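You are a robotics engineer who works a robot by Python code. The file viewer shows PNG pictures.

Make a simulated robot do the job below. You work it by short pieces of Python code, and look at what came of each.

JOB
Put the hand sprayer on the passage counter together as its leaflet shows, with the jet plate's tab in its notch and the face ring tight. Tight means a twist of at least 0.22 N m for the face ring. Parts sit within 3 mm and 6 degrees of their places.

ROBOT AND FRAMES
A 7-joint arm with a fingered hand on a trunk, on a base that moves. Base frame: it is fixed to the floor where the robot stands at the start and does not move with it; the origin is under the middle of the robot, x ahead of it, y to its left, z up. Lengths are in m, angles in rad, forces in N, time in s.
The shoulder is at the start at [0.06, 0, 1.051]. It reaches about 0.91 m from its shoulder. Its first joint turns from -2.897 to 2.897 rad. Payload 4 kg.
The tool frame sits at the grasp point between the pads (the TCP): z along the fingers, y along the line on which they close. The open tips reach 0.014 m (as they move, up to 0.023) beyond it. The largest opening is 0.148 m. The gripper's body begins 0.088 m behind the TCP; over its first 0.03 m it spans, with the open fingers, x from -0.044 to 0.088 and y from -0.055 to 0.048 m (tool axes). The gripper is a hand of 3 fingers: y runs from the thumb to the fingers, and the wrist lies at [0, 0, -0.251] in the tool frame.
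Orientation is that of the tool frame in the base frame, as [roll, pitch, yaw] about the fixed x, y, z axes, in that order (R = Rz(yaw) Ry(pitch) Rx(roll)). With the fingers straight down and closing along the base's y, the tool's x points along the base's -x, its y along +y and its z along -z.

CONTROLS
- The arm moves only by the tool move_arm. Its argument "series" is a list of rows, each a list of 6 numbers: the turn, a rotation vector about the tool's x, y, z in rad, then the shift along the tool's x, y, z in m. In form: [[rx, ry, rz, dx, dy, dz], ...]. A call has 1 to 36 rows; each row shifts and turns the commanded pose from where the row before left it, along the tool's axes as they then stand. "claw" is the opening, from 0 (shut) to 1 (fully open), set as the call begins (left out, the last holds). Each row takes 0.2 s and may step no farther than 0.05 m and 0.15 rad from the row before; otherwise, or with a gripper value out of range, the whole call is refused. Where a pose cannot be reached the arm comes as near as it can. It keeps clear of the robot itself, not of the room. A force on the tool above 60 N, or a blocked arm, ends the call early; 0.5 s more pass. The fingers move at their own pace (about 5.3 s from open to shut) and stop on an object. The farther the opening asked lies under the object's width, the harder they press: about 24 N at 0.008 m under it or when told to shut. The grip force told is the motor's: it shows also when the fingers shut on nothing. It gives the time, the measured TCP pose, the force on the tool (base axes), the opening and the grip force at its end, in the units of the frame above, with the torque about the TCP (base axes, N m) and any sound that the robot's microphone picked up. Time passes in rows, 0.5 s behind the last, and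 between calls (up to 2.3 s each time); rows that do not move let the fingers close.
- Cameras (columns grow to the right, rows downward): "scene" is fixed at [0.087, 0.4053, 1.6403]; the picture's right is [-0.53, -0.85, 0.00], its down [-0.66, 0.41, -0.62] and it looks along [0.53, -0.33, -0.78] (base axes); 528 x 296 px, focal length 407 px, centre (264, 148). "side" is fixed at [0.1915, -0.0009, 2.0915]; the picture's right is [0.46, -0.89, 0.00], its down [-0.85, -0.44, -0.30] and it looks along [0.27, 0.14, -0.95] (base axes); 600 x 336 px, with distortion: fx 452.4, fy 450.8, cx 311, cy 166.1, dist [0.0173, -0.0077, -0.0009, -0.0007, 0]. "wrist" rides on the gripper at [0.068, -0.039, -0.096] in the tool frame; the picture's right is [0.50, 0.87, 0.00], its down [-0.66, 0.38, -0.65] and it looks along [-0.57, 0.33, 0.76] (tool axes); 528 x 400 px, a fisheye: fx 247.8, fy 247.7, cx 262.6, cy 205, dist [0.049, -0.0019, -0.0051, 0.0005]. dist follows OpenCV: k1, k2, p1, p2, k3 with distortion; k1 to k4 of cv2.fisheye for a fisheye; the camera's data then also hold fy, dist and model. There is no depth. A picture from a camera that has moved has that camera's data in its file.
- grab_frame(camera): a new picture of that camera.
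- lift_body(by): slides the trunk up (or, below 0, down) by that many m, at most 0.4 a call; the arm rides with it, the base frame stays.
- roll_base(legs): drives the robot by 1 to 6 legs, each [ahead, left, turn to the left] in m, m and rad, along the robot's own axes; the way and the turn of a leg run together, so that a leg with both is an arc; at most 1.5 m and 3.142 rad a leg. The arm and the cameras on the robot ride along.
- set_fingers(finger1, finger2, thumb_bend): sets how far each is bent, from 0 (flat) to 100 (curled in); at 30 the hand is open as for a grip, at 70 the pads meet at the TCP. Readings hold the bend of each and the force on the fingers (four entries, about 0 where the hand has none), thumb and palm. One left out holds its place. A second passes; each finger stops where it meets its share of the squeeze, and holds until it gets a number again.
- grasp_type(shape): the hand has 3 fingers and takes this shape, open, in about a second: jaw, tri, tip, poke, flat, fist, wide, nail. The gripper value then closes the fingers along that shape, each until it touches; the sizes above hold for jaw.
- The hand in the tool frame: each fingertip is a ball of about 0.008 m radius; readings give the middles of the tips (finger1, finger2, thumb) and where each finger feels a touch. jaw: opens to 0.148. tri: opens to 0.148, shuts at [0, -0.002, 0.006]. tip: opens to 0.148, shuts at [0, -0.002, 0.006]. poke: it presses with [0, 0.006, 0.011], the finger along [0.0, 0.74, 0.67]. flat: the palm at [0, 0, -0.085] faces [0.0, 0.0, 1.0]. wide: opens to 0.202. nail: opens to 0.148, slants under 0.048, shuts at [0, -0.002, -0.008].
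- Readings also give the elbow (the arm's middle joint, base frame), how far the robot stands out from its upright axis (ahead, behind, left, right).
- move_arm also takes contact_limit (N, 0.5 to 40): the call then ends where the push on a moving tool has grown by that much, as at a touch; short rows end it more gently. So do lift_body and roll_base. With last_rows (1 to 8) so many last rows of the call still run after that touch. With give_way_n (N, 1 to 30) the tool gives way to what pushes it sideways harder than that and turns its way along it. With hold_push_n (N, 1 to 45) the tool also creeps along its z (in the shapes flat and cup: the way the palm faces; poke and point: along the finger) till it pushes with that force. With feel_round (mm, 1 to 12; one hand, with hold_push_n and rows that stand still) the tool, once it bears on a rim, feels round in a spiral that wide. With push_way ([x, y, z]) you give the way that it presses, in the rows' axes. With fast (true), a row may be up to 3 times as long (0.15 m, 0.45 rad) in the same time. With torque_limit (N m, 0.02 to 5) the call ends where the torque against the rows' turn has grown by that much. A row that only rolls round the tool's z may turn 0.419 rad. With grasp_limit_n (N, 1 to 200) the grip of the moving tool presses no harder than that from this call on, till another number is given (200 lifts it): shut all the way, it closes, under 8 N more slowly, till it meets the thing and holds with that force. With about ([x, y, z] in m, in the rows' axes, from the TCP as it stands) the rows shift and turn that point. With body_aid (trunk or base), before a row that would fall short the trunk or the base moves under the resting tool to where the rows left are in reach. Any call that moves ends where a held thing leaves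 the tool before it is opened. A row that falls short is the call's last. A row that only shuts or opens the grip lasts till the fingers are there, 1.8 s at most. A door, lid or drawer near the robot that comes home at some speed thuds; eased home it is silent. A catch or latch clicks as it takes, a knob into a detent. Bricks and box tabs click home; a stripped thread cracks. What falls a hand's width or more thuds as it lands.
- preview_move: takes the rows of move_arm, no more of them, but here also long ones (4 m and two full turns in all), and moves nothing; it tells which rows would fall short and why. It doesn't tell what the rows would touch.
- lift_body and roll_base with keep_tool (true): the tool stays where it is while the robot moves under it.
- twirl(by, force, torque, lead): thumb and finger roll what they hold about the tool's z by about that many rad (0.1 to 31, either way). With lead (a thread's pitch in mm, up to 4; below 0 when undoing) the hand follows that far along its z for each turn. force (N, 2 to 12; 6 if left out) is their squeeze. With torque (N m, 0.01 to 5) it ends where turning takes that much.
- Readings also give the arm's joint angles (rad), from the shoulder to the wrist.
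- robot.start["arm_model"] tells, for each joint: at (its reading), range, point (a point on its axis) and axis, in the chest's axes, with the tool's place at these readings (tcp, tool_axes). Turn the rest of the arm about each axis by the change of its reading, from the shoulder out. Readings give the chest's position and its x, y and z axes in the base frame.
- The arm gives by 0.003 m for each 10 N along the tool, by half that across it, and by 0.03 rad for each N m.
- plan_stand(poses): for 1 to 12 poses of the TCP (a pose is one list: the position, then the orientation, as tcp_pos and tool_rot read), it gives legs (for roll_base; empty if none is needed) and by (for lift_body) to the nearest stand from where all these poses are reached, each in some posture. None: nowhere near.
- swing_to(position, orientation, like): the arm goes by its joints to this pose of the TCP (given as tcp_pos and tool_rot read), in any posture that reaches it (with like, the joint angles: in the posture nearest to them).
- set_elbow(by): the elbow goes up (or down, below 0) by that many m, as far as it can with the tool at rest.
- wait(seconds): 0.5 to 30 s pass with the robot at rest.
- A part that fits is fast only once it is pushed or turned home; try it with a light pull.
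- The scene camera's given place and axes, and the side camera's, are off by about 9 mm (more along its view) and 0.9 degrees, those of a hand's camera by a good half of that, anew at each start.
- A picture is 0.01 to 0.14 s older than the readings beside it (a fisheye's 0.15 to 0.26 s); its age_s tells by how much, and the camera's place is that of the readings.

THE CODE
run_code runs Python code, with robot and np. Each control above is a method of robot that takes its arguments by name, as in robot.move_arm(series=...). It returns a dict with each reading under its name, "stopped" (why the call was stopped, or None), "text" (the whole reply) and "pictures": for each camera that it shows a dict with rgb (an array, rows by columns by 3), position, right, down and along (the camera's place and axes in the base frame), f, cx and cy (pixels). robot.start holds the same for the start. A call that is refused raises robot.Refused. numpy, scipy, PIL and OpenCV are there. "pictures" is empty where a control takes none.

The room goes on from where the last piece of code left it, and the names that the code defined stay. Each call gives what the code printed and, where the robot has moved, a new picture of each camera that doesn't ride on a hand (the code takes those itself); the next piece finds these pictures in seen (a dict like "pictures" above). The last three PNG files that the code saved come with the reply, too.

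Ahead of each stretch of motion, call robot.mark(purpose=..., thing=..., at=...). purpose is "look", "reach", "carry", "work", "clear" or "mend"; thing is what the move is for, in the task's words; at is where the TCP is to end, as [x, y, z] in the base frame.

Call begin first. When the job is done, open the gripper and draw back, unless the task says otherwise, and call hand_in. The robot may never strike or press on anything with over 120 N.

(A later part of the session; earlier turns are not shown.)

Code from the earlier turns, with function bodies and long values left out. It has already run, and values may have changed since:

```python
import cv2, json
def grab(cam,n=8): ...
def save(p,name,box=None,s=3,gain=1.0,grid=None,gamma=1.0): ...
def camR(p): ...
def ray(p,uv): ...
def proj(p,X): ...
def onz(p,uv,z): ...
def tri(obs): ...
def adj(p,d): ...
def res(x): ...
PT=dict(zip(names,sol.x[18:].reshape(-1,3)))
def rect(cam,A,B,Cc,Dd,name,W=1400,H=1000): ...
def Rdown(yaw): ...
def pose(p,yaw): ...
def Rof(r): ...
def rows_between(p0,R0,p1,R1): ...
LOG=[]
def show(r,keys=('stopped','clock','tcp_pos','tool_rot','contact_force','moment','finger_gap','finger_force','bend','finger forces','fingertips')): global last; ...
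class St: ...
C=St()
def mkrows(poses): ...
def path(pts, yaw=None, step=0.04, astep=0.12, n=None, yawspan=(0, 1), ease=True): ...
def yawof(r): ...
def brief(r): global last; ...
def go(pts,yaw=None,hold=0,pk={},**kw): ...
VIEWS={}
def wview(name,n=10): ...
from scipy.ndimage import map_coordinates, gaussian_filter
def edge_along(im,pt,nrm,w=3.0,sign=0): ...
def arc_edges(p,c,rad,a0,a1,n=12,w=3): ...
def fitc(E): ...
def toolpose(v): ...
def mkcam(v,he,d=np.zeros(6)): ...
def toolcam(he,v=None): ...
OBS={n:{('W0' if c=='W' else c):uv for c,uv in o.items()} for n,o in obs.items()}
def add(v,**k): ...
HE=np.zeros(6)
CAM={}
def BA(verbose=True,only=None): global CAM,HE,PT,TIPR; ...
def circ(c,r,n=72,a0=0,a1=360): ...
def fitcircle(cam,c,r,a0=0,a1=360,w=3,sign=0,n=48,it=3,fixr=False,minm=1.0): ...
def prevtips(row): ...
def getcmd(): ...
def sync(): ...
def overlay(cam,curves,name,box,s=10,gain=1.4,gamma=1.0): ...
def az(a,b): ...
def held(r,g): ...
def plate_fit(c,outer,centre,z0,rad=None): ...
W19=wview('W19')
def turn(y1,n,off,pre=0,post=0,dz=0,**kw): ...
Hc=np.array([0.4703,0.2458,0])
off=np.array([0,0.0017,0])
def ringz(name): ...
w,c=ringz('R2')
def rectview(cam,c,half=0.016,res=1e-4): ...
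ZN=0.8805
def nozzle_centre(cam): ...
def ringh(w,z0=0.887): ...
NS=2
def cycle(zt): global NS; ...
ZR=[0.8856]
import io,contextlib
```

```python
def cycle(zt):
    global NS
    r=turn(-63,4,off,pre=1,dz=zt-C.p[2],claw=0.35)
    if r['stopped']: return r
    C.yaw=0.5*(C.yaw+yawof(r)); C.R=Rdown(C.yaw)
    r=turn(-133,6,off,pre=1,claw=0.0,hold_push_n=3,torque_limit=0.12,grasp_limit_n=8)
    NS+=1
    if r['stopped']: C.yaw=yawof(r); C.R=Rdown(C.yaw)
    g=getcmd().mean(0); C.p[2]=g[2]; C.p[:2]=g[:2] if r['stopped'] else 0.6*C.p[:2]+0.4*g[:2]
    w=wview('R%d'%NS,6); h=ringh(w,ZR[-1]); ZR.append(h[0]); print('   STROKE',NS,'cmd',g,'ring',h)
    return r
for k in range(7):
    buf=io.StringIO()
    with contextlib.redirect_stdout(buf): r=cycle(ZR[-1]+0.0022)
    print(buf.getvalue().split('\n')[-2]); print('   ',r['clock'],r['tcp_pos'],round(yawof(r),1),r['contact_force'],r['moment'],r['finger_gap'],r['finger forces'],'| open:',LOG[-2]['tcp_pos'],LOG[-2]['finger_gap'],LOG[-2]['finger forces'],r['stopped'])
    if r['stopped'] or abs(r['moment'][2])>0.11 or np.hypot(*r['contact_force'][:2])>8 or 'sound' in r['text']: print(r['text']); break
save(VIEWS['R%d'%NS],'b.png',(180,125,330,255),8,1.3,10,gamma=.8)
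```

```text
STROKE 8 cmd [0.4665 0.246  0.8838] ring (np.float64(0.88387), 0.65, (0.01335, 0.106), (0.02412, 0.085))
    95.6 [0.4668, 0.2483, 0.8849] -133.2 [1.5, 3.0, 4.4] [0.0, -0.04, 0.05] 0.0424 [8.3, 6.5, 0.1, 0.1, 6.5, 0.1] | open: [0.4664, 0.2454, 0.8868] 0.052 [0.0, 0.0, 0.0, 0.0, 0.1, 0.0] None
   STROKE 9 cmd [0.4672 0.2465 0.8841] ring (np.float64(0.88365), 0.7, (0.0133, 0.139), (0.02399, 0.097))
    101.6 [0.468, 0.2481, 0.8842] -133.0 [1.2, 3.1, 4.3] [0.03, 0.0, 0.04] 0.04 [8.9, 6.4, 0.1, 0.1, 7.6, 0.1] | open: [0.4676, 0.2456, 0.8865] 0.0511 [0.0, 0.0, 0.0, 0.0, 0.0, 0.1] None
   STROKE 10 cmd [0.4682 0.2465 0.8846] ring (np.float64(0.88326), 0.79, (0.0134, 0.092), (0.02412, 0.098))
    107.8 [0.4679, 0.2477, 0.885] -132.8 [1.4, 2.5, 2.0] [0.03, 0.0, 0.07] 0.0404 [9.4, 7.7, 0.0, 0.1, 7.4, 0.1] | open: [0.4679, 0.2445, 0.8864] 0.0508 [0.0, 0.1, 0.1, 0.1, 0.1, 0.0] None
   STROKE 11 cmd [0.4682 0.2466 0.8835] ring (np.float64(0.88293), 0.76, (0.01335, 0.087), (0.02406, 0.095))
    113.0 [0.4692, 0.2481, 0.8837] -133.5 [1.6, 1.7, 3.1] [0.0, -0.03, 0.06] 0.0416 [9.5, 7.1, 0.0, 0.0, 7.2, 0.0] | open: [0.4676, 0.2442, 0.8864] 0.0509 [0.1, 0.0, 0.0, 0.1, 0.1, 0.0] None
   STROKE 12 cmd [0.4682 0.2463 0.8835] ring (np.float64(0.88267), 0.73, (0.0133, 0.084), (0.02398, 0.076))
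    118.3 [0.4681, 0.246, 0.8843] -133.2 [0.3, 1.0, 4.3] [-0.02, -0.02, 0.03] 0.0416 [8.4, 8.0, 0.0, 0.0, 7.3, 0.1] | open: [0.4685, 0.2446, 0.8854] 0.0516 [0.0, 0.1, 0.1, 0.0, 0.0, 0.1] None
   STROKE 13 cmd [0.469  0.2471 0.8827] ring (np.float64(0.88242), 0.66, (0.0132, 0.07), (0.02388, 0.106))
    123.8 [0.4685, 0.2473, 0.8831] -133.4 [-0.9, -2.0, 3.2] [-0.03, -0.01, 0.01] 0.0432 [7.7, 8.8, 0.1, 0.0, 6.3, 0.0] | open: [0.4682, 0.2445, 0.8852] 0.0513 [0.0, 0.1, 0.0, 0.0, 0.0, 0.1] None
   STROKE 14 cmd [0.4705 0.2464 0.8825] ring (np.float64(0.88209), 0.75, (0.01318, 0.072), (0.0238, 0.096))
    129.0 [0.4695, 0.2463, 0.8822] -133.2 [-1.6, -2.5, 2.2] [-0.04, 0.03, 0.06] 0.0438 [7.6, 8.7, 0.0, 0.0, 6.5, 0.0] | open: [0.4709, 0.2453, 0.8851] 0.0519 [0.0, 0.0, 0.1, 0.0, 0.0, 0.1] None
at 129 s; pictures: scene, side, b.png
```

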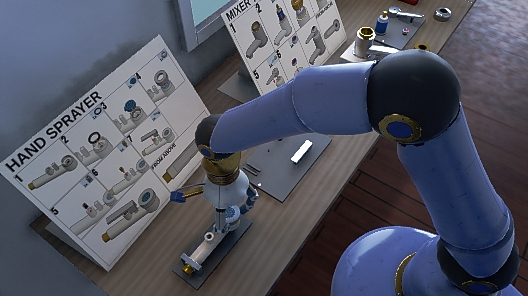

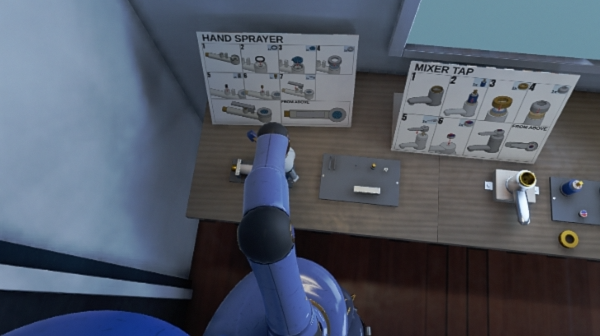

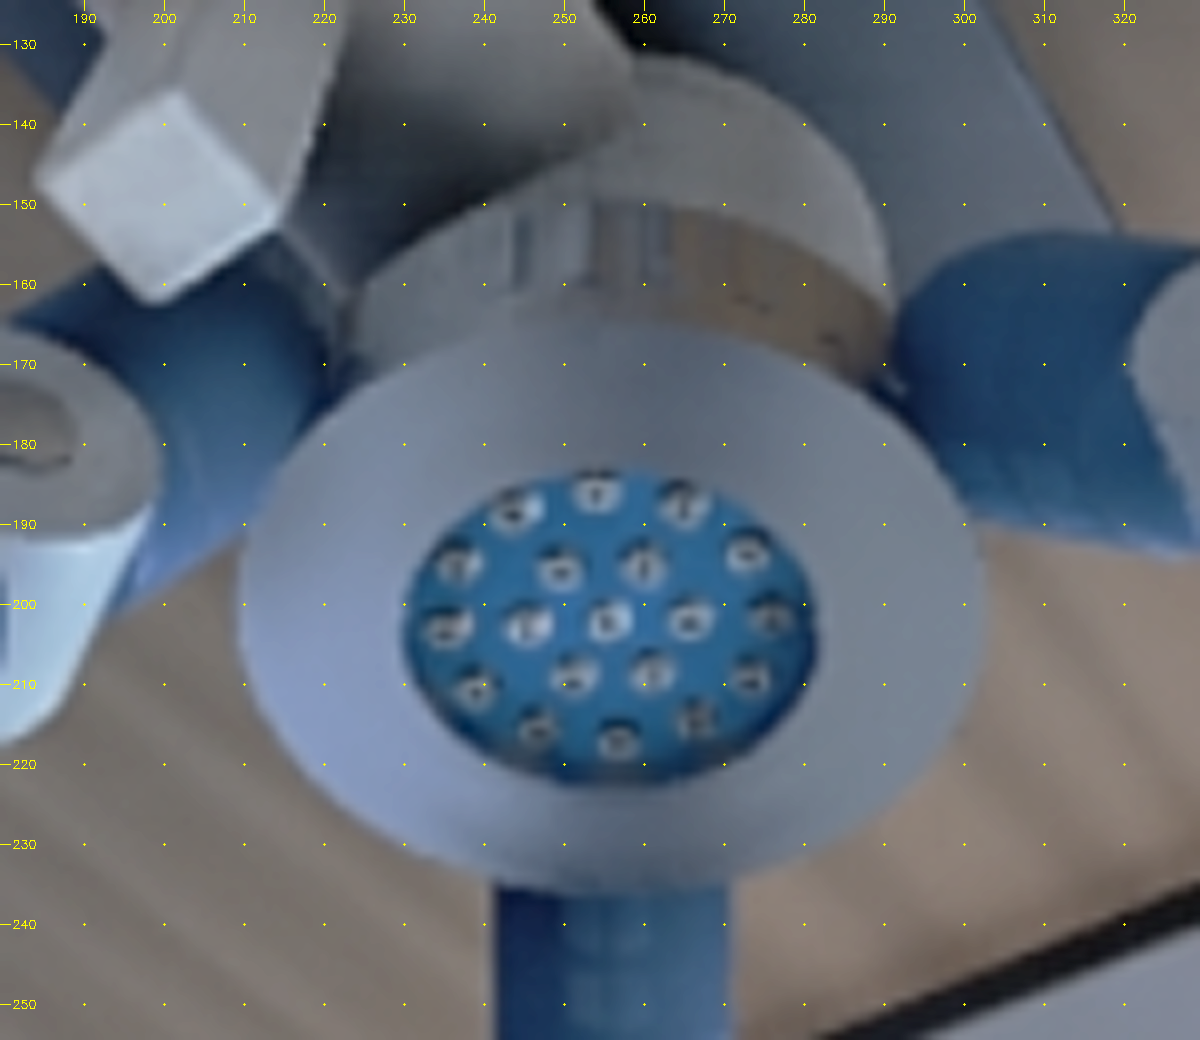

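```python
def cycle(zt,n=9):
    global NS
    r=turn(-63.5,4,off,pre=1,dz=zt-C.p[2],claw=0.35)
    if r['stopped']: return r
    C.yaw=0.5*(C.yaw+yawof(r)); C.R=Rdown(C.yaw)
    r=turn(-132,n,off,pre=1,claw=0.0,hold_push_n=3,torque_limit=0.14,grasp_limit_n=9)
    NS+=1
    if r['stopped']: C.yaw=yawof(r); C.R=Rdown(C.yaw)
    g=getcmd().mean(0); C.p[2]=g[2]; C.p[:2]=g[:2] if r['stopped'] else 0.6*C.p[:2]+0.4*g[:2]
    w=wview('R%d'%NS,6); h=ringh(w,ZR[-1]); ZR.append(h[0]); print('   STROKE',NS,'cmd',g,'ring',h)
    return r
C.p[:2]+=[0.0004,0.0004]
for k in range(5):
    buf=io.StringIO()
    with contextlib.redirect_stdout(buf): r=cycle(ZR[-1]+0.0022)
    print(buf.getvalue().split('\n')[-2]); print('   ',r['clock'],r['tcp_pos'],round(yawof(r),1),r['contact_force'],r['moment'],r['finger_gap'],r['finger forces'],'| open:',LOG[-2]['tcp_pos'],LOG[-2]['finger_gap'],LOG[-2]['finger forces'],r['stopped'])
    if r['stopped'] or abs(r['moment'][2])>0.11 or np.hypot(*r['contact_force'][:2])>8 or 'sound' in r['text']: print(r['text']); break
save(VIEWS['R%d'%NS],'b.png',(180,125,330,255),8,1.3,10,gamma=.8)
```

```text
STROKE 15 cmd [0.4697 0.2463 0.8835] ring (np.float64(0.88183), 0.68, (0.01329, 0.071), (0.02402, 0.078))
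    134.4 [0.4697, 0.2463, 0.8843] -132.1 [-1.5, -1.1, 3.3] [-0.01, 0.0, 0.03] 0.0417 [8.4, 9.1, 0.0, 0.0, 7.3, 0.1] | open: [0.4682, 0.2453, 0.8853] 0.0518 [0.1, 0.1, 0.0, 0.0, 0.0, 0.0] None
   STROKE 16 cmd [0.4699 0.2461 0.8816] ring (np.float64(0.88178), 0.61, (0.0133, 0.074), (0.02402, 0.1))
    140.1 [0.4695, 0.2451, 0.8826] -132.1 [-0.7, -0.8, 3.7] [0.01, 0.01, 0.09] 0.0427 [9.1, 8.2, 0.0, 0.0, 7.8, 0.1] | open: [0.4709, 0.2449, 0.8829] 0.0509 [0.0, 0.0, 0.0, 0.0, 0.0, 0.0] None
   STROKE 17 cmd [0.469  0.2452 0.8828] ring (np.float64(0.88197), 0.73, (0.01308, 0.073), (0.02387, 0.067))
    145.3 [0.4689, 0.2446, 0.8826] -85.6 [0.4, -0.7, 1.5] [0.0, -0.01, 0.14] 0.0427 [9.0, 8.9, 0.0, 0.0, 7.2, 0.0] | open: [0.4691, 0.2455, 0.8835] 0.0508 [0.1, 0.0, 0.1, 0.0, 0.0, 0.1] stopped in row 5: the torque grew by the amount asked; the commanded pose is now the measured one
clock: 145.3
tcp_pos: [0.4689, 0.2446, 0.8826]
tool_rot: [3.141, -0.002, 1.648]
contact_force: [0.4, -0.7, 1.5]
moment: [0.0, -0.01, 0.14]
finger_gap: 0.0427
finger_force: 9.3
shape: tip
bend: [58.0, 59.0, 59.0]
finger forces: [9.0, 8.9, 0.0, 0.0, 7.2, 0.0]
fingertips: [[0.0257, 0.0136, 0.0057], [-0.0255, 0.0147, 0.0057], [0.0001, -0.0269, 0.0045]]
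touch: [[0.0209, 0.0111, 0.0058], [-0.0192, 0.013, 0.0063], [-0.0003, -0.0214, 0.005]]
joint angles: [-0.59, 0.44, 0.021, 1.932, -0.01, 0.768, 0.543]
elbow: [0.2668, 0.099, 1.3372]
joints allow a turn about the tool's z of: [3.316, -4.363]
trunk travel left (down, up): [-0.487, 0.103]
robot x, y, heading: [0.0573, -0.0006, 0.001]
stands out: [0.469, 0.322, 0.341, 0.261]
chest position: [0.0583, -0.0002, 1.0521]
chest axes: [[1.0, 0.0019, 0.0001], [-0.0019, 1.0, -0.0001], [-0.0001, 0.0001, 1.0]]
stopped in row 5: the torque grew by the amount asked; the commanded pose is now the measured one
at 145 s; pictures: scene, side, b.png
```

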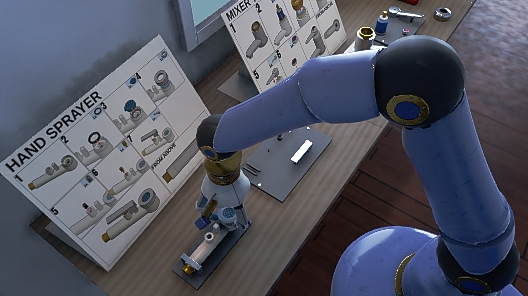

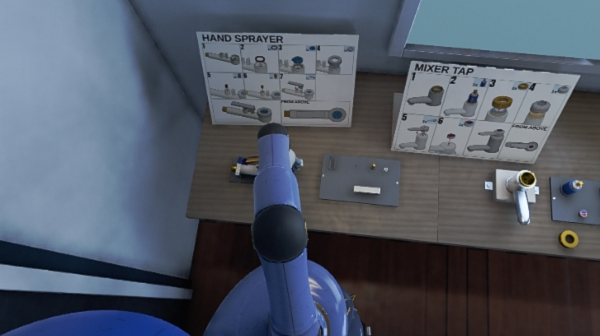

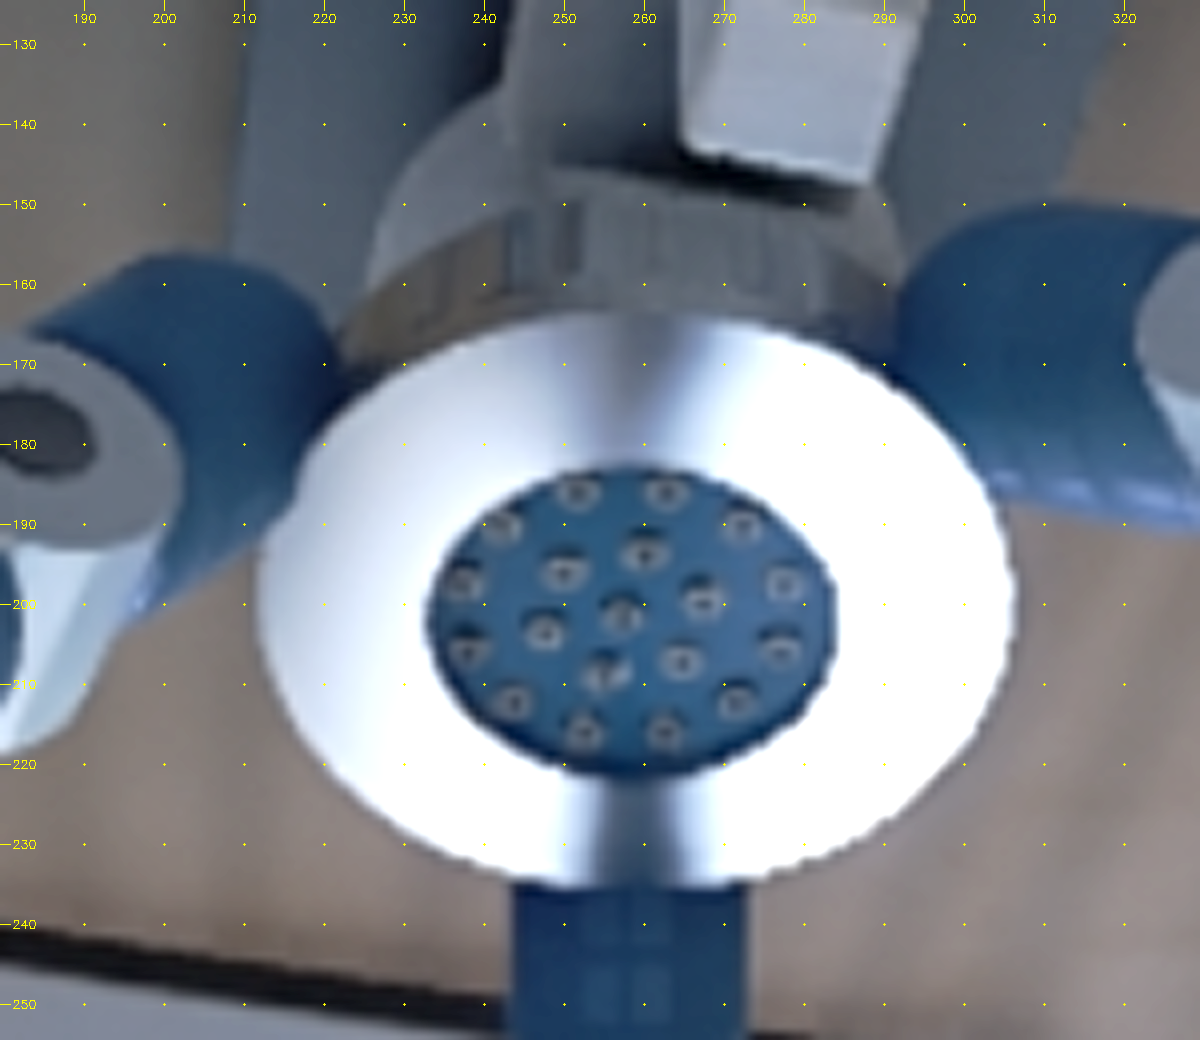

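```python
Hc=(C.p+Rdown(C.yaw)@off)*[1,1,0]; print(Hc)
r=turn(-130,12,off,post=2,claw=0.0,torque_limit=0.19,grasp_limit_n=16)
if r['stopped']: C.yaw=yawof(r); C.R=Rdown(C.yaw); sync()
w=wview('R18',6); print(ringh(w,ZR[-1])); save(w,'b.png',(180,125,330,255),8,1.3,10,gamma=.8)
```

```text
[0.4707 0.2453 0.    ]
clock: 147.2 | tcp_pos: [0.4684, 0.245, 0.8823] | tool_rot: [3.137, -0.004, 1.411] | contact_force: [-0.4, -0.1, 0.3] | moment: [0.02, -0.04, 0.34] | finger_gap: 0.0431 | finger_force: 16.1 | bend: [59.0, 59.0, 59.0] | finger forces: [16.1, 14.8, 0.0, 0.0, 12.7, 0.0] | fingertips: [[0.0257, 0.0136, 0.0057], [-0.0244, 0.0146, 0.0048], [0.0001, -0.0269, 0.0045]] | touch: [[0.0207, 0.0113, 0.005], [-0.0191, 0.013, 0.004], [0.0001, -0.0208, 0.0055]] | joint angles: [-0.635, 0.438, -0.031, 1.937, 0.019, 0.763, 0.756] | joints allow a turn about the tool's z of: [3.142, -4.712] | chest position: [0.0584, -0.0001, 1.0521] | stopped in row 5: the torque grew by the amount asked; the commanded pose is now the measured one
   cmd [0.4694 0.2464 0.8828] -130 meas-cmd mm [-1.  -1.4 -0.5] yaw -99.16 stopped: stopped in row 5: the torque grew by the amount asked; the commanded pose is now the measured one
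   synced cmd [0.4686 0.2456 0.8825]
(np.float64(0.88175), 0.66, (0.01318, 0.058), (0.02389, 0.094))
at 147 s; pictures: scene, side, b.png
```

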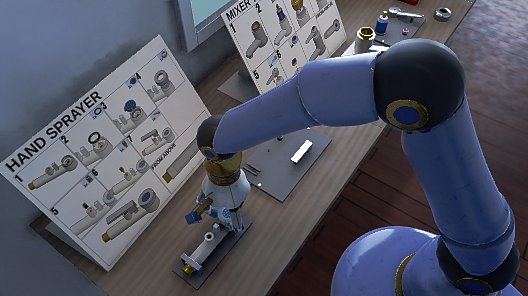

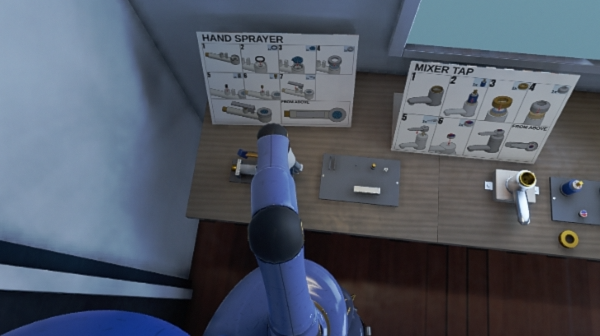

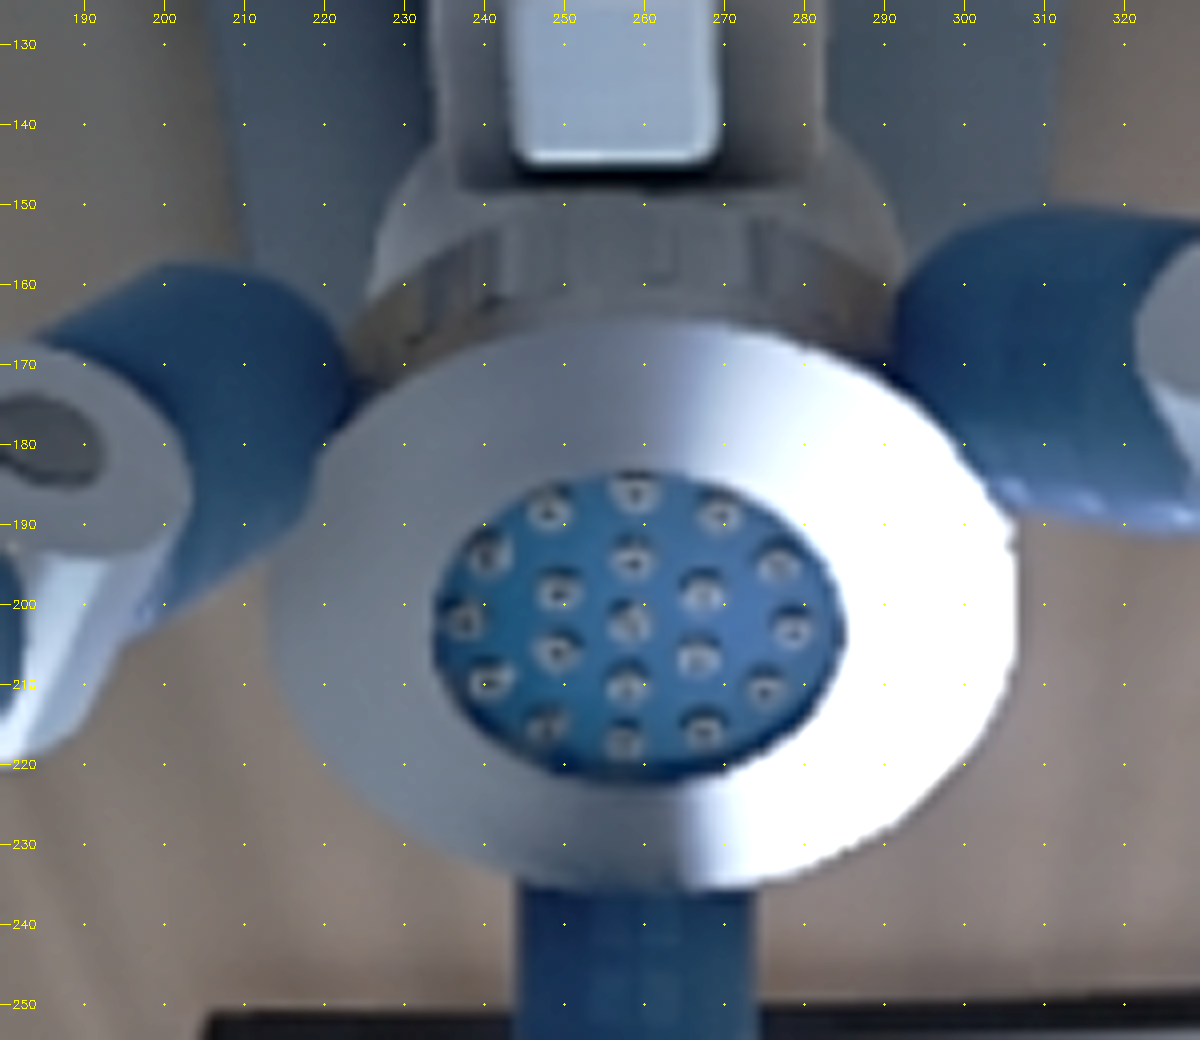

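```python
c=mkcam(VIEWS['R18'],HE)
print(plate_fit(c,[(259,186.3),(269.6,189),(277,195.4),(278.9,203.4),(275.2,210.9),(267.5,216),(257.7,217.3),(248,215.3),(240.6,209.8),(237.7,202.1),(240.6,194.3),(248.2,188.5)],(258.2,202.9),0.8805,0.010323))
robot.mark(purpose='clear',thing='face ring',at=[0.4686,0.2456,0.93])
r=robot.grasp_type(shape='nail'); brief(r)
# after the torque stop the commanded pose is the measured one
C.R=Rof(r); C.yaw=yawof(r); sync()
SP=PT['spring'].copy()
robot.mark(purpose='reach',thing='valve spring of the hand sprayer',at=[float(SP[0]),float(SP[1]),0.835])
r=go([[0.4686,0.2456,0.945],[SP[0],SP[1],0.93],[SP[0],SP[1],0.857]],yaw=-80,claw=0.135,pk=dict(n=25,yawspan=(0.15,0.85)))
W22=wview('W22'); c=mkcam(W22,HE); print(c['tp'][0])
save(W22,'a.png',(195,135,315,255),10,1.3,10,gamma=.8); save(W22,'b.png',None,2.5,1.1,20)
```

```text
(array([0.4702, 0.2448, 0.8816]), array([-71.785 ,   0.2404,  -0.0384]), np.float64(0.0105), np.float64(2.482221710322031))
clock: 148.1 | tcp_pos: [0.4685, 0.2468, 0.882] | tool_rot: [3.14, -0.001, 1.404] | contact_force: [0.4, 0.4, -1.1] | moment: [-0.01, 0.0, 0.01] | finger_gap: 0.1365 | finger_force: 0.0 | bend: [32.0, 32.0, 33.0] | finger forces: [0.0, 0.0, 0.0, 0.0, 0.0, 0.0] | fingertips: [[0.0683, 0.0392, 0.0069], [-0.0675, 0.0392, 0.007], [-0.0001, -0.0793, 0.0068]] | joint angles: [-0.637, 0.44, -0.033, 1.936, 0.021, 0.764, 0.759] | chest position: [0.0585, -0.0001, 1.0521]
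   cmd [0.4686 0.2456 0.8825] -99.16 meas-cmd mm [-0.1  1.2 -0.5] yaw -99.56 stopped: None
   synced cmd [0.4689 0.2447 0.8837]
clock: 153.8 | tcp_pos: [0.6239, -0.0182, 0.8545] | tool_rot: [3.137, -0.001, 1.748] | contact_force: [0.1, 0.0, 0.2] | moment: [0.02, 0.05, -0.01] | finger_gap: 0.0199 | finger_force: 0.1 | bend: [70.0, 70.0, 58.0] | finger forces: [0.1, 0.0, 0.0, 0.0, 0.1, 0.0] | fingertips: [[0.0168, 0.0083, -0.0086], [-0.015, 0.009, -0.0078], [0.0003, -0.0178, -0.0077]] | joint angles: [-0.007, 0.674, -0.066, 1.621, 0.059, 0.845, -0.26] | joints allow a turn about the tool's z of: [3.84, -3.491] | chest position: [0.0584, -0.0002, 1.0521]
   cmd [ 0.6242 -0.0182  0.857 ] -80 meas-cmd mm [-0.3 -0.  -2.5] yaw -79.85 stopped: None
[ 0.6233 -0.0187  0.8539]
at 154 s; pictures: scene, side, a.png, b.png
```

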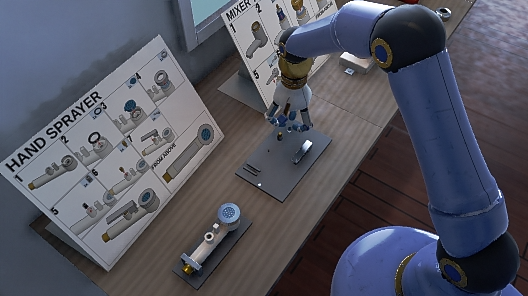

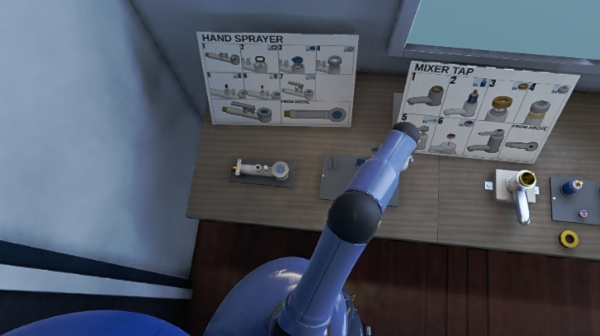

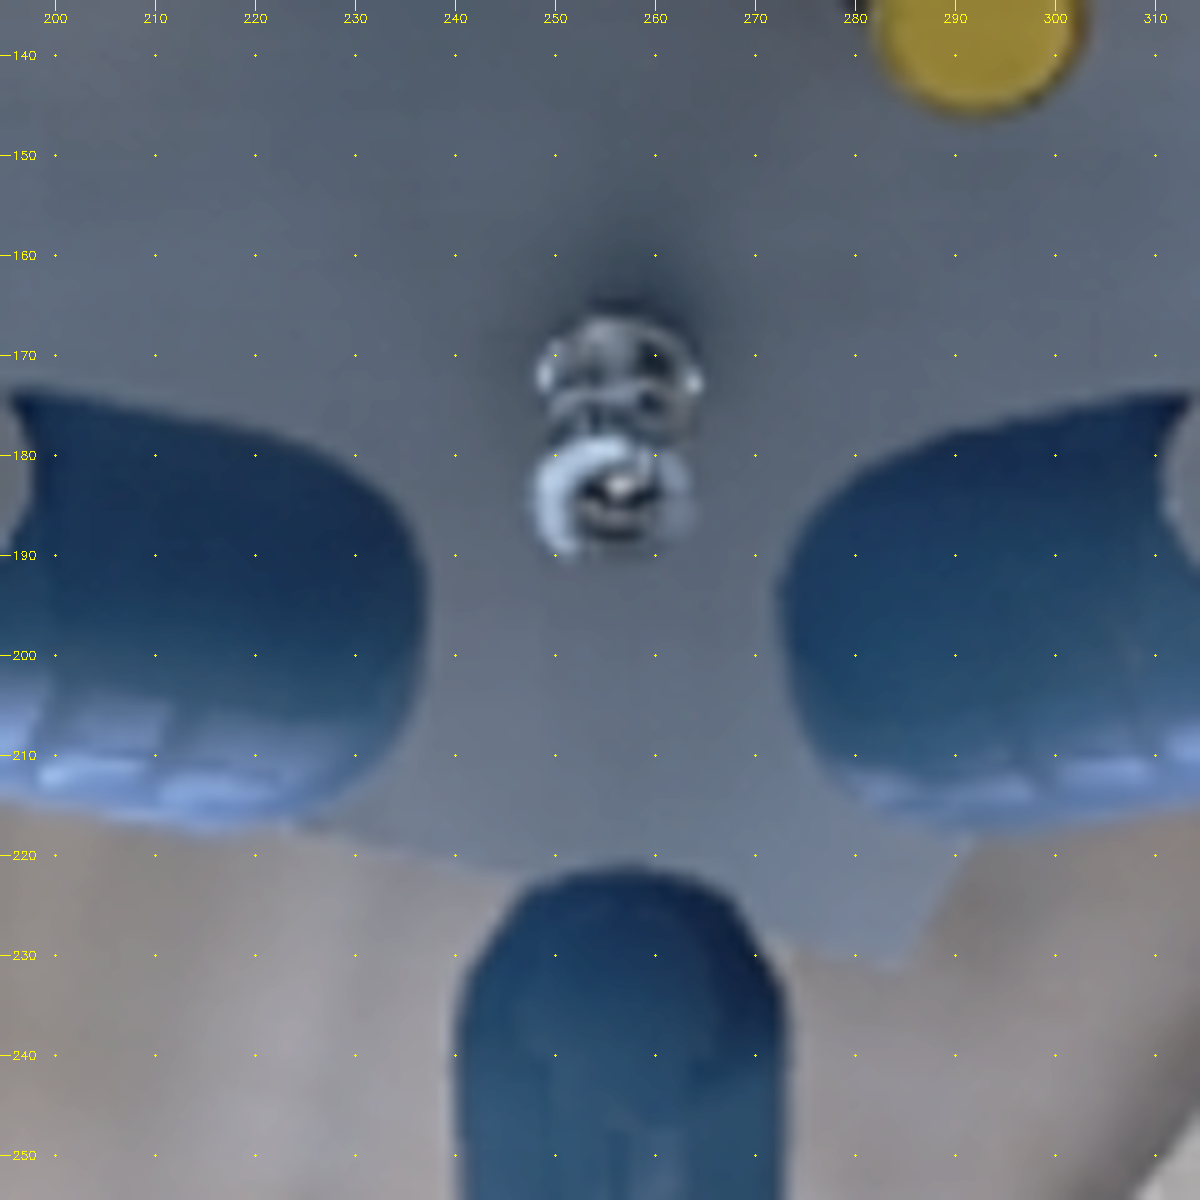

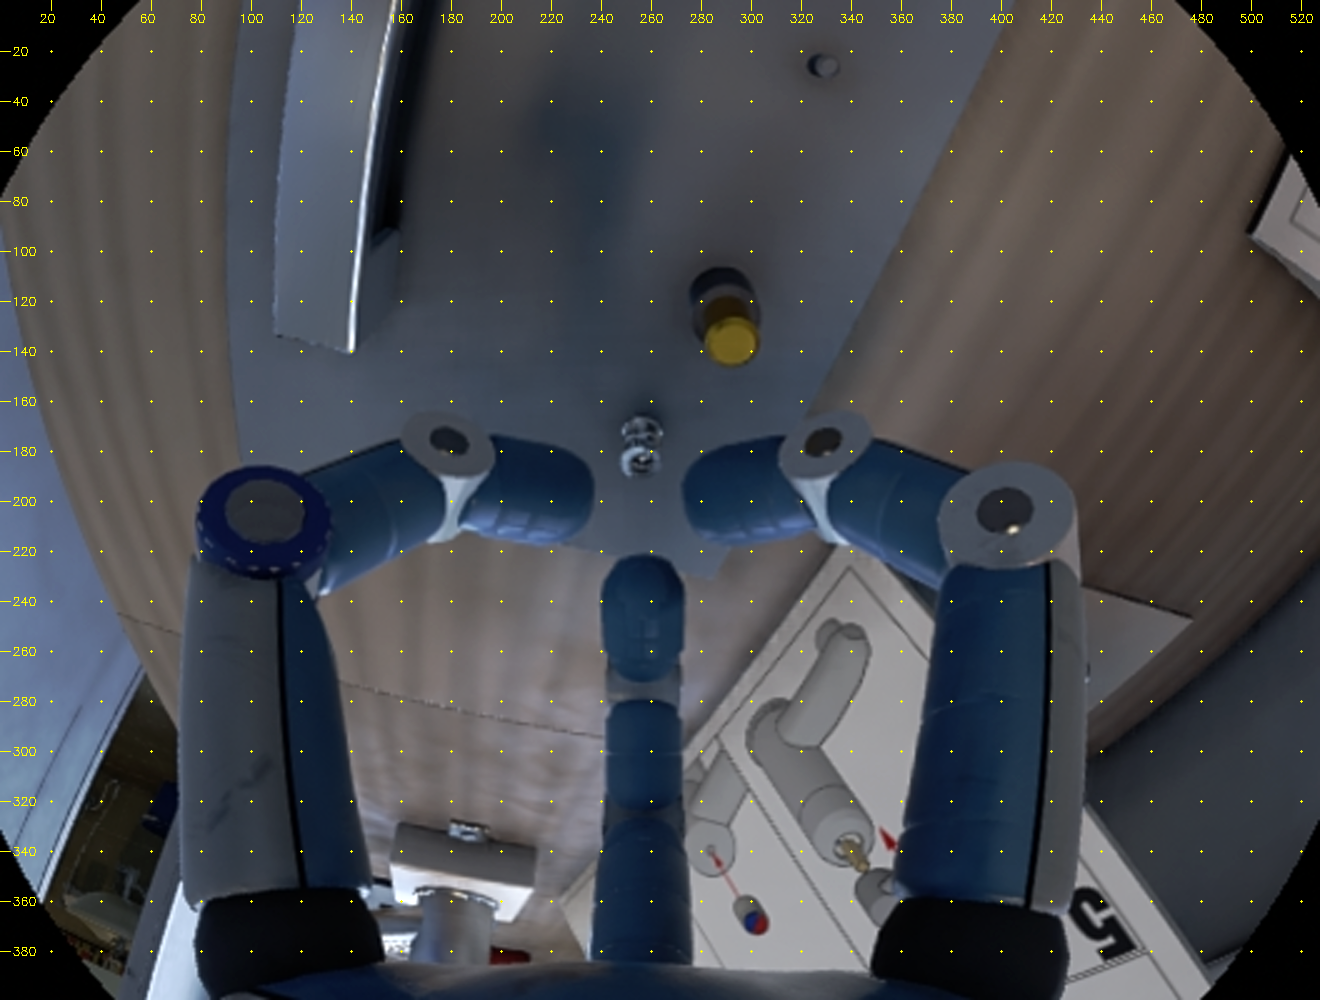

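```python
pl=fitcircle(c,onz(c,(292.3,136.3),.8495),0.0046,w=2,sign=-1); print(pl,proj(c,pl[0]))
add('W22',spring=(255.7,184.8),plung=tuple(proj(c,pl[0])),tBR=(284.6,231.8),lev3=(109,133.5),lev4=(141.3,141))
OBS['spring']['W17']=(72.3,13.4)
BA(only=['spring','plung','lev1','lev2','lev3','lev4','valve','post','tBR'])
c=CAM['W22']; print(c['tp'][0]); SP=PT['spring'].copy()
overlay(c,[circ(SP,.0045,24),circ(SP-[0,0,.012],.0045,24),circ(PT['plung'],.0046,24),circ(PT['plung']-[0,0,.012],.0046,24),circ(PT['plung']-[0,0,.012],.0066,24)],'a.png',(230,100,320,200),s=12,gamma=.8)
save(W22,'b.png',(90,0,190,150),8,1.5,10,gamma=.7)
save(W19,'c.png',(420,140,528,380),5,1.5,10,gamma=1)
```

```text
(array([0.614 , 0.0184, 0.8495]), 0.00443, 0.168) [292.1701 135.7179]
HE [ 0.0041  0.0021  0.0018 -0.0038 -0.0036  0.0013] sd [0.0003 0.0003 0.0005 0.0013 0.0014 0.0013] tipr 0.00849831828300229 cost 128.53892304563277
W0 [ 0.   0.1 -0.2 -0.1  0.5 -0.1] tcp-cmd [-0.7 -0.5 -0.6]
W1 [-0.5 -0.  -0.2  0.   2.4 -0. ] tcp-cmd [-0.4 -0.   0.3]
W2 [-0.3 -0.6  0.7 -0.5  0.2 -0.1] tcp-cmd [-0.8  0.1 -0.1]
W3 [ 0.2 -0.1 -1.  -0.1 -0.6 -0.5] tcp-cmd [-1.5  0.5 -1.5]
W4 [-0.5 -0.4 -0.2 -0.  -0.   0.1] tcp-cmd [-0.4  0.3  9.1]
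W5 [ 0.1  0.5 -0.2  0.   0.1  0.3] tcp-cmd [-0.6  0.7  1.1]
W7 [ 0.3 -0.3  0.1 -0.7 -0.3  0.7] tcp-cmd [ 0.2 -1.3 -0.6]
W8 [-0.2  0.7 -0.  -0.1 -0.3  0.2] tcp-cmd [-1.3  0.1  0.5]
W10 [ 0.1  0.3 -0.3 -0.1 -0.  -0.1] tcp-cmd [-1.3  0.3 -0.7]
W11 [ 0.6 -0.2  1.5 -0.3 -0.5 -0.3] tcp-cmd [-1.2 -0.5  0.6]
W13 [-0.4 -0.5  2.1 -0.3  0.1  0. ] tcp-cmd [-1.2  0.2  2.4]
W17 [ 0.1  0.6 -0.5  0.2 -0.1 -0.3] tcp-cmd [ 0.2 -0.4  1. ]
W19 [0.2 0.  0.2 0.1 0.2 0. ] tcp-cmd [0.6 0.9 1. ]
W22 [0.1 0.2 0.2 0.2 0.2 0.1] tcp-cmd [-0.8 -0.4 -2.9]
jet [0.5106 0.0895 0.8355] [0.3 0.3 0.8] {'S': 0.3, 'D': 0.1, 'W0': 0.5, 'W1': 0.3, 'W2': 0.2, 'W3': 0.4, 'W7': 1.3, 'W11': 0.3}
plung [0.6144 0.0185 0.8493] [0.4 0.4 0.8] {'S': 0.2, 'D': 0.0, 'W0': 0.1, 'W1': 0.5, 'W2': 0.8, 'W3': 0.9, 'W7': 0.2, 'W8': 1.0, 'W19': 0.4, 'W22': 0.2}
tBR [ 0.6718 -0.0445  0.8263] [0.5 0.5 0.7] {'S': 0.3, 'D': 0.4, 'W0': 0.4, 'W1': 0.3, 'W2': 0.3, 'W7': 0.1, 'W17': 0.1, 'W22': 0.9}
lfBR [0.7009 0.1332 0.8229] [0.5 0.4 0.8] {'S': 0.8, 'D': 0.3, 'W0': 1.4, 'W1': 0.5, 'W2': 0.5, 'W3': 0.8, 'W11': 0.1, 'W17': 0.4, 'W19': 1.3}
mxBL [ 0.6897 -0.0053  0.8226] [0.5 0.5 0.8] {'S': 0.5, 'D': 0.6, 'W0': 0.9, 'W1': 0.2, 'W2': 0.6, 'W3': 0.9, 'W7': 0.8, 'W17': 1.8, 'W19': 0.3}
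valve [0.4469 0.3048 0.8777] [0.3 0.4 1.1] {'S': 0.1, 'D': 0.3, 'W7': 0.4, 'W8': 0.0, 'W10': 0.1, 'W13': 0.1, 'W19': 0.5}
post [0.4554 0.2834 0.8877] [0.3 0.4 0.9] {'S': 0.1, 'D': 0.1, 'W7': 0.1, 'W8': 0.2, 'W10': 0.2, 'W13': 0.2, 'W19': 0.7}
lev1 [0.5334 0.0427 0.8501] [0.4 0.5 0.9] {'S': 0.1, 'D': 0.3, 'W0': 0.4, 'W2': 0.5, 'W3': 0.4}
lev2 [0.5181 0.0363 0.8494] [0.3 0.6 0.9] {'S': 0.2, 'D': 0.6, 'W0': 0.5, 'W2': 0.5, 'W3': 0.3, 'W7': 0.6}
lev3 [ 0.5456 -0.0323  0.8497] [0.4 0.5 0.7] {'S': 0.2, 'D': 0.5, 'W0': 0.2, 'W2': 1.1, 'W3': 0.2, 'W7': 0.8, 'W22': 0.1}
lev4 [ 0.5611 -0.0264  0.8496] [0.4 0.5 0.8] {'S': 0.6, 'D': 0.4, 'W0': 0.6, 'W2': 0.5, 'W3': 0.4, 'W22': 1.0}
spring [ 0.6235 -0.0181  0.8397] [0.4 0.5 0.8] {'W7': 0.4, 'S': 0.1, 'D': 0.3, 'W2': 0.5, 'W17': 0.1, 'W22': 0.2}
[ 0.6234 -0.0185  0.8541]
at 154 s; pictures: a.png, b.png, c.png
```

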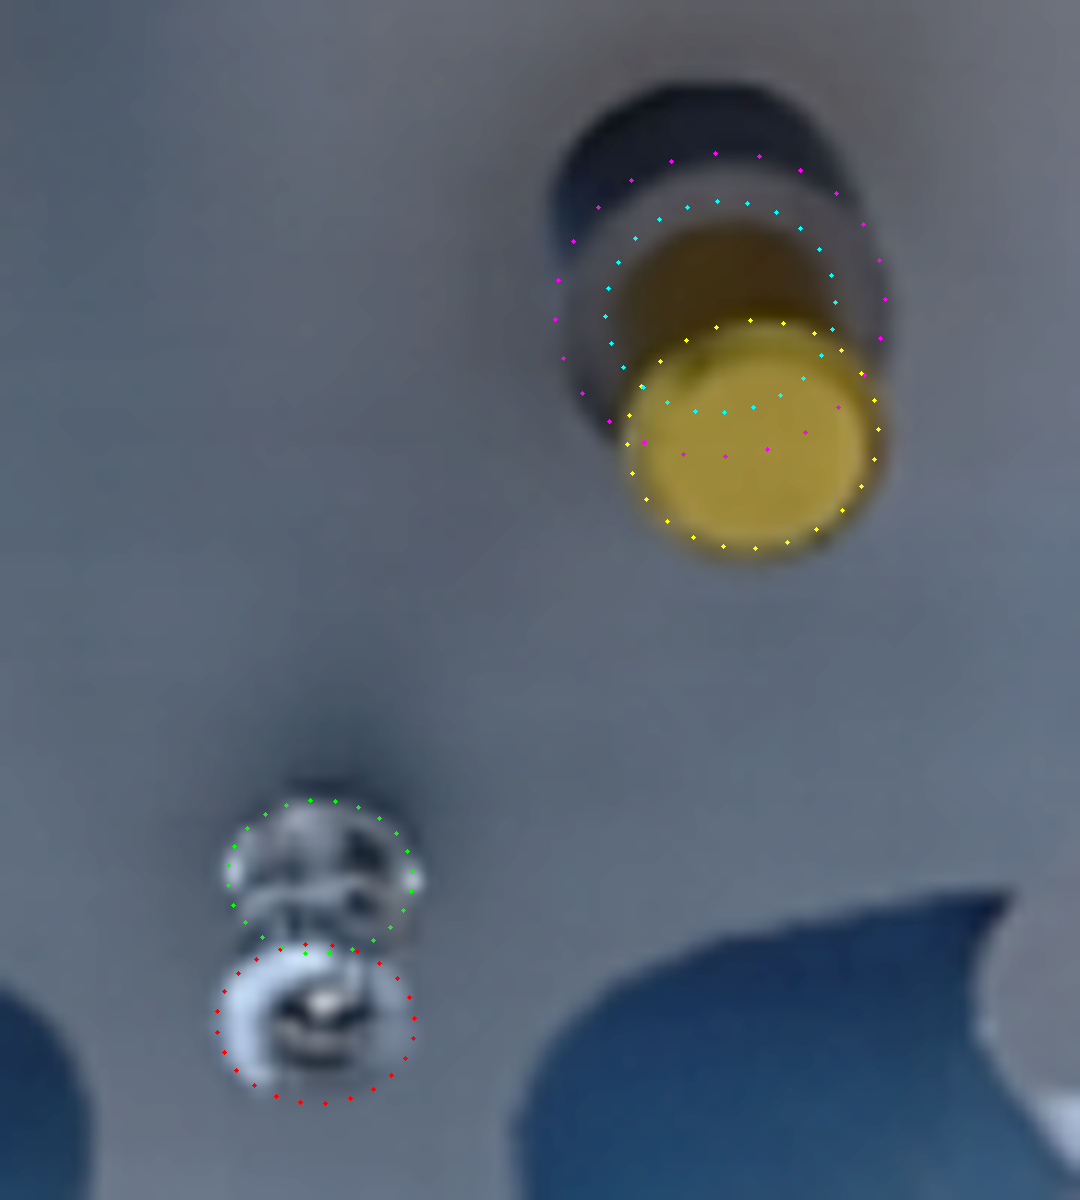

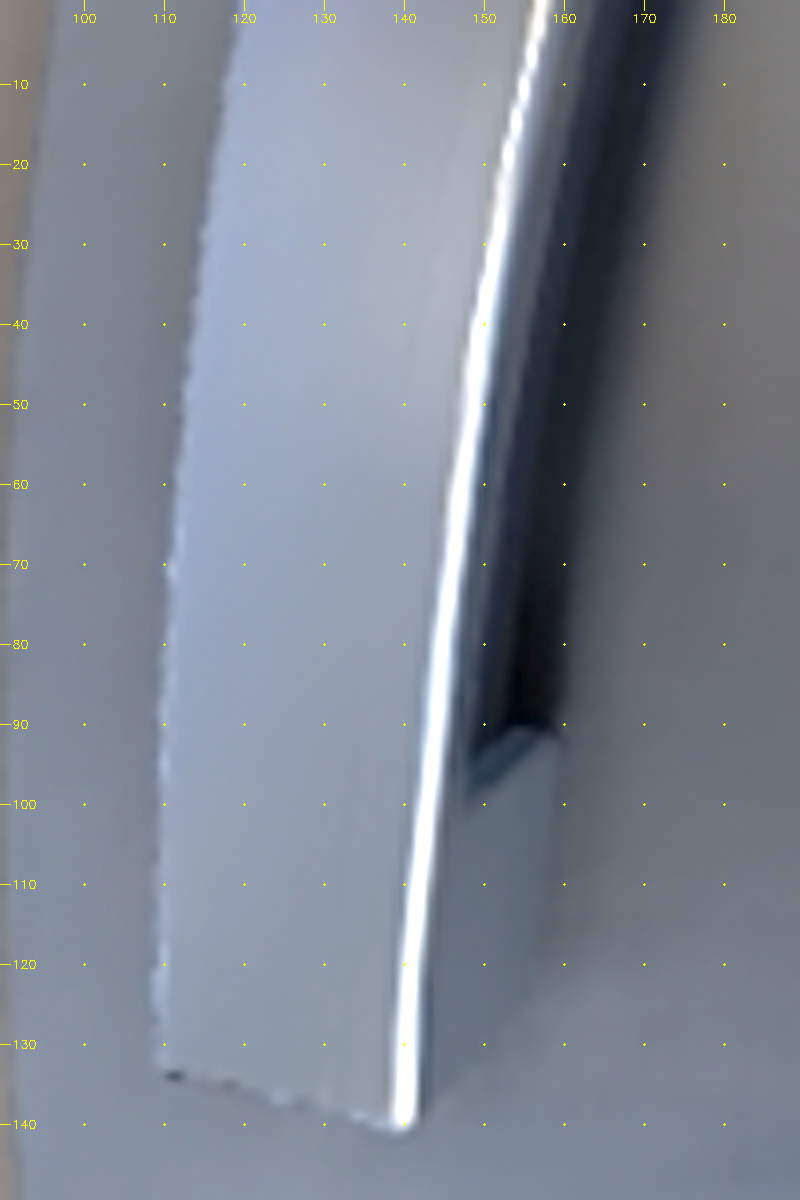

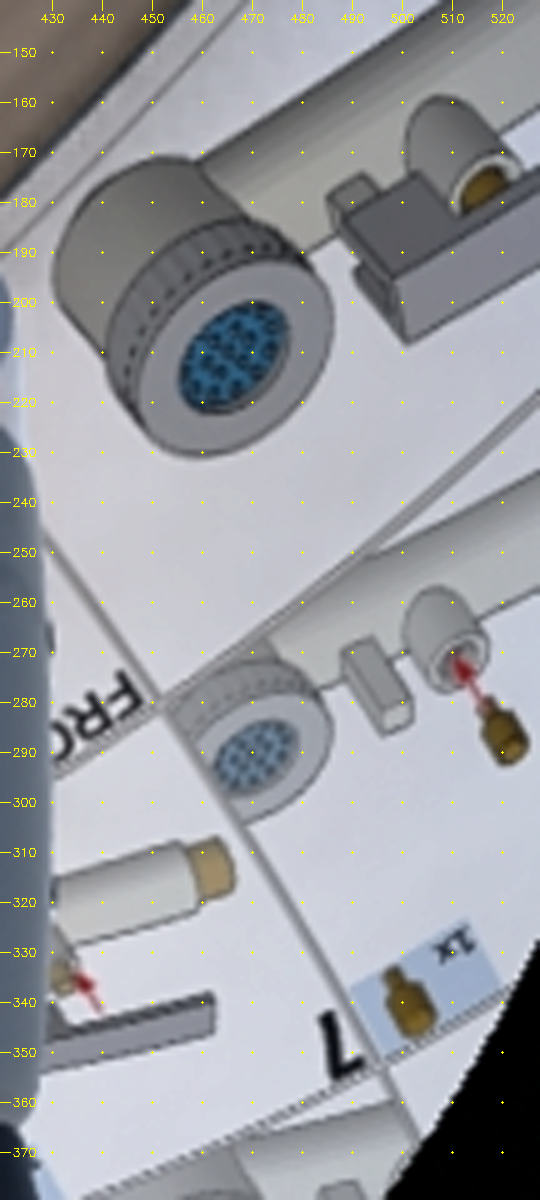

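```python
C.p[2]=0.8543
r=go([[0.6243,-0.0178,0.848],[0.6243,-0.0178,0.8346]],contact_limit=3,pk=dict(step=0.005))
if r['stopped']: sync()
W23=wview('W23'); c=mkcam(W23,HE); print(c['tp'][0]); save(W23,'b.png',(215,165,295,245),14,1.3,10,gamma=.8)
r=robot.move_arm(series=[[0.]*6]*2,claw=0.0,grasp_limit_n=4); brief(r)
W24=wview('W24'); c=mkcam(W24,HE); print(c['tp'][0])
save(W24,'a.png',(215,165,295,245),14,1.3,10,gamma=.8)
```

```text
clock: 155.5 | tcp_pos: [0.6248, -0.0177, 0.8367] | tool_rot: [3.137, -0.001, 1.748] | contact_force: [0.7, 0.4, -0.9] | moment: [-0.01, 0.0, 0.04] | finger_gap: 0.0199 | finger_force: 0.1 | bend: [70.0, 70.0, 58.0] | finger forces: [0.0, 0.0, 0.0, 0.0, 0.0, 0.0] | fingertips: [[0.0168, 0.0083, -0.0086], [-0.015, 0.009, -0.0078], [0.0003, -0.0178, -0.0077]] | joint angles: [-0.009, 0.707, -0.065, 1.627, 0.061, 0.808, -0.258] | joints allow a turn about the tool's z of: [3.84, -3.491] | chest position: [0.0585, -0.0002, 1.0521]
   cmd [ 0.6243 -0.0178  0.8346] -80 meas-cmd mm [0.5 0.1 2.1] yaw -79.85 stopped: None
[ 0.6242 -0.018   0.8366]
clock: 156.9 | tcp_pos: [0.6242, -0.0165, 0.8359] | tool_rot: [3.137, -0.001, 1.748] | contact_force: [0.5, 0.2, 1.9] | mean force: [0.06, 0.03, 0.92] | moment: [0.0, -0.01, -0.04] | finger_gap: 0.0038 | finger_force: 3.9 | bend: [74.0, 74.0, 62.0] | finger forces: [3.6, 4.3, 0.1, 0.0, 2.7, 0.0] | fingertips: [[0.0083, 0.0038, -0.0085], [-0.0074, 0.006, -0.0084], [-0.0002, -0.0096, -0.0076]] | touch: [[0.0036, 0.0025, -0.0024], [-0.005, 0.0007, -0.0021], [-0.0009, -0.0047, -0.0016]] | joint angles: [-0.009, 0.705, -0.065, 1.627, 0.061, 0.81, -0.258] | joints allow a turn about the tool's z of: [3.84, -3.491] | chest position: [0.0584, -0.0002, 1.0521]
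   cmd [ 0.6243 -0.0178  0.8346] -80 meas-cmd mm [-0.1  1.3  1.3] yaw -79.85 stopped: None
[ 0.624  -0.0171  0.8366]
at 157 s; pictures: scene, side, b.png, a.png
```

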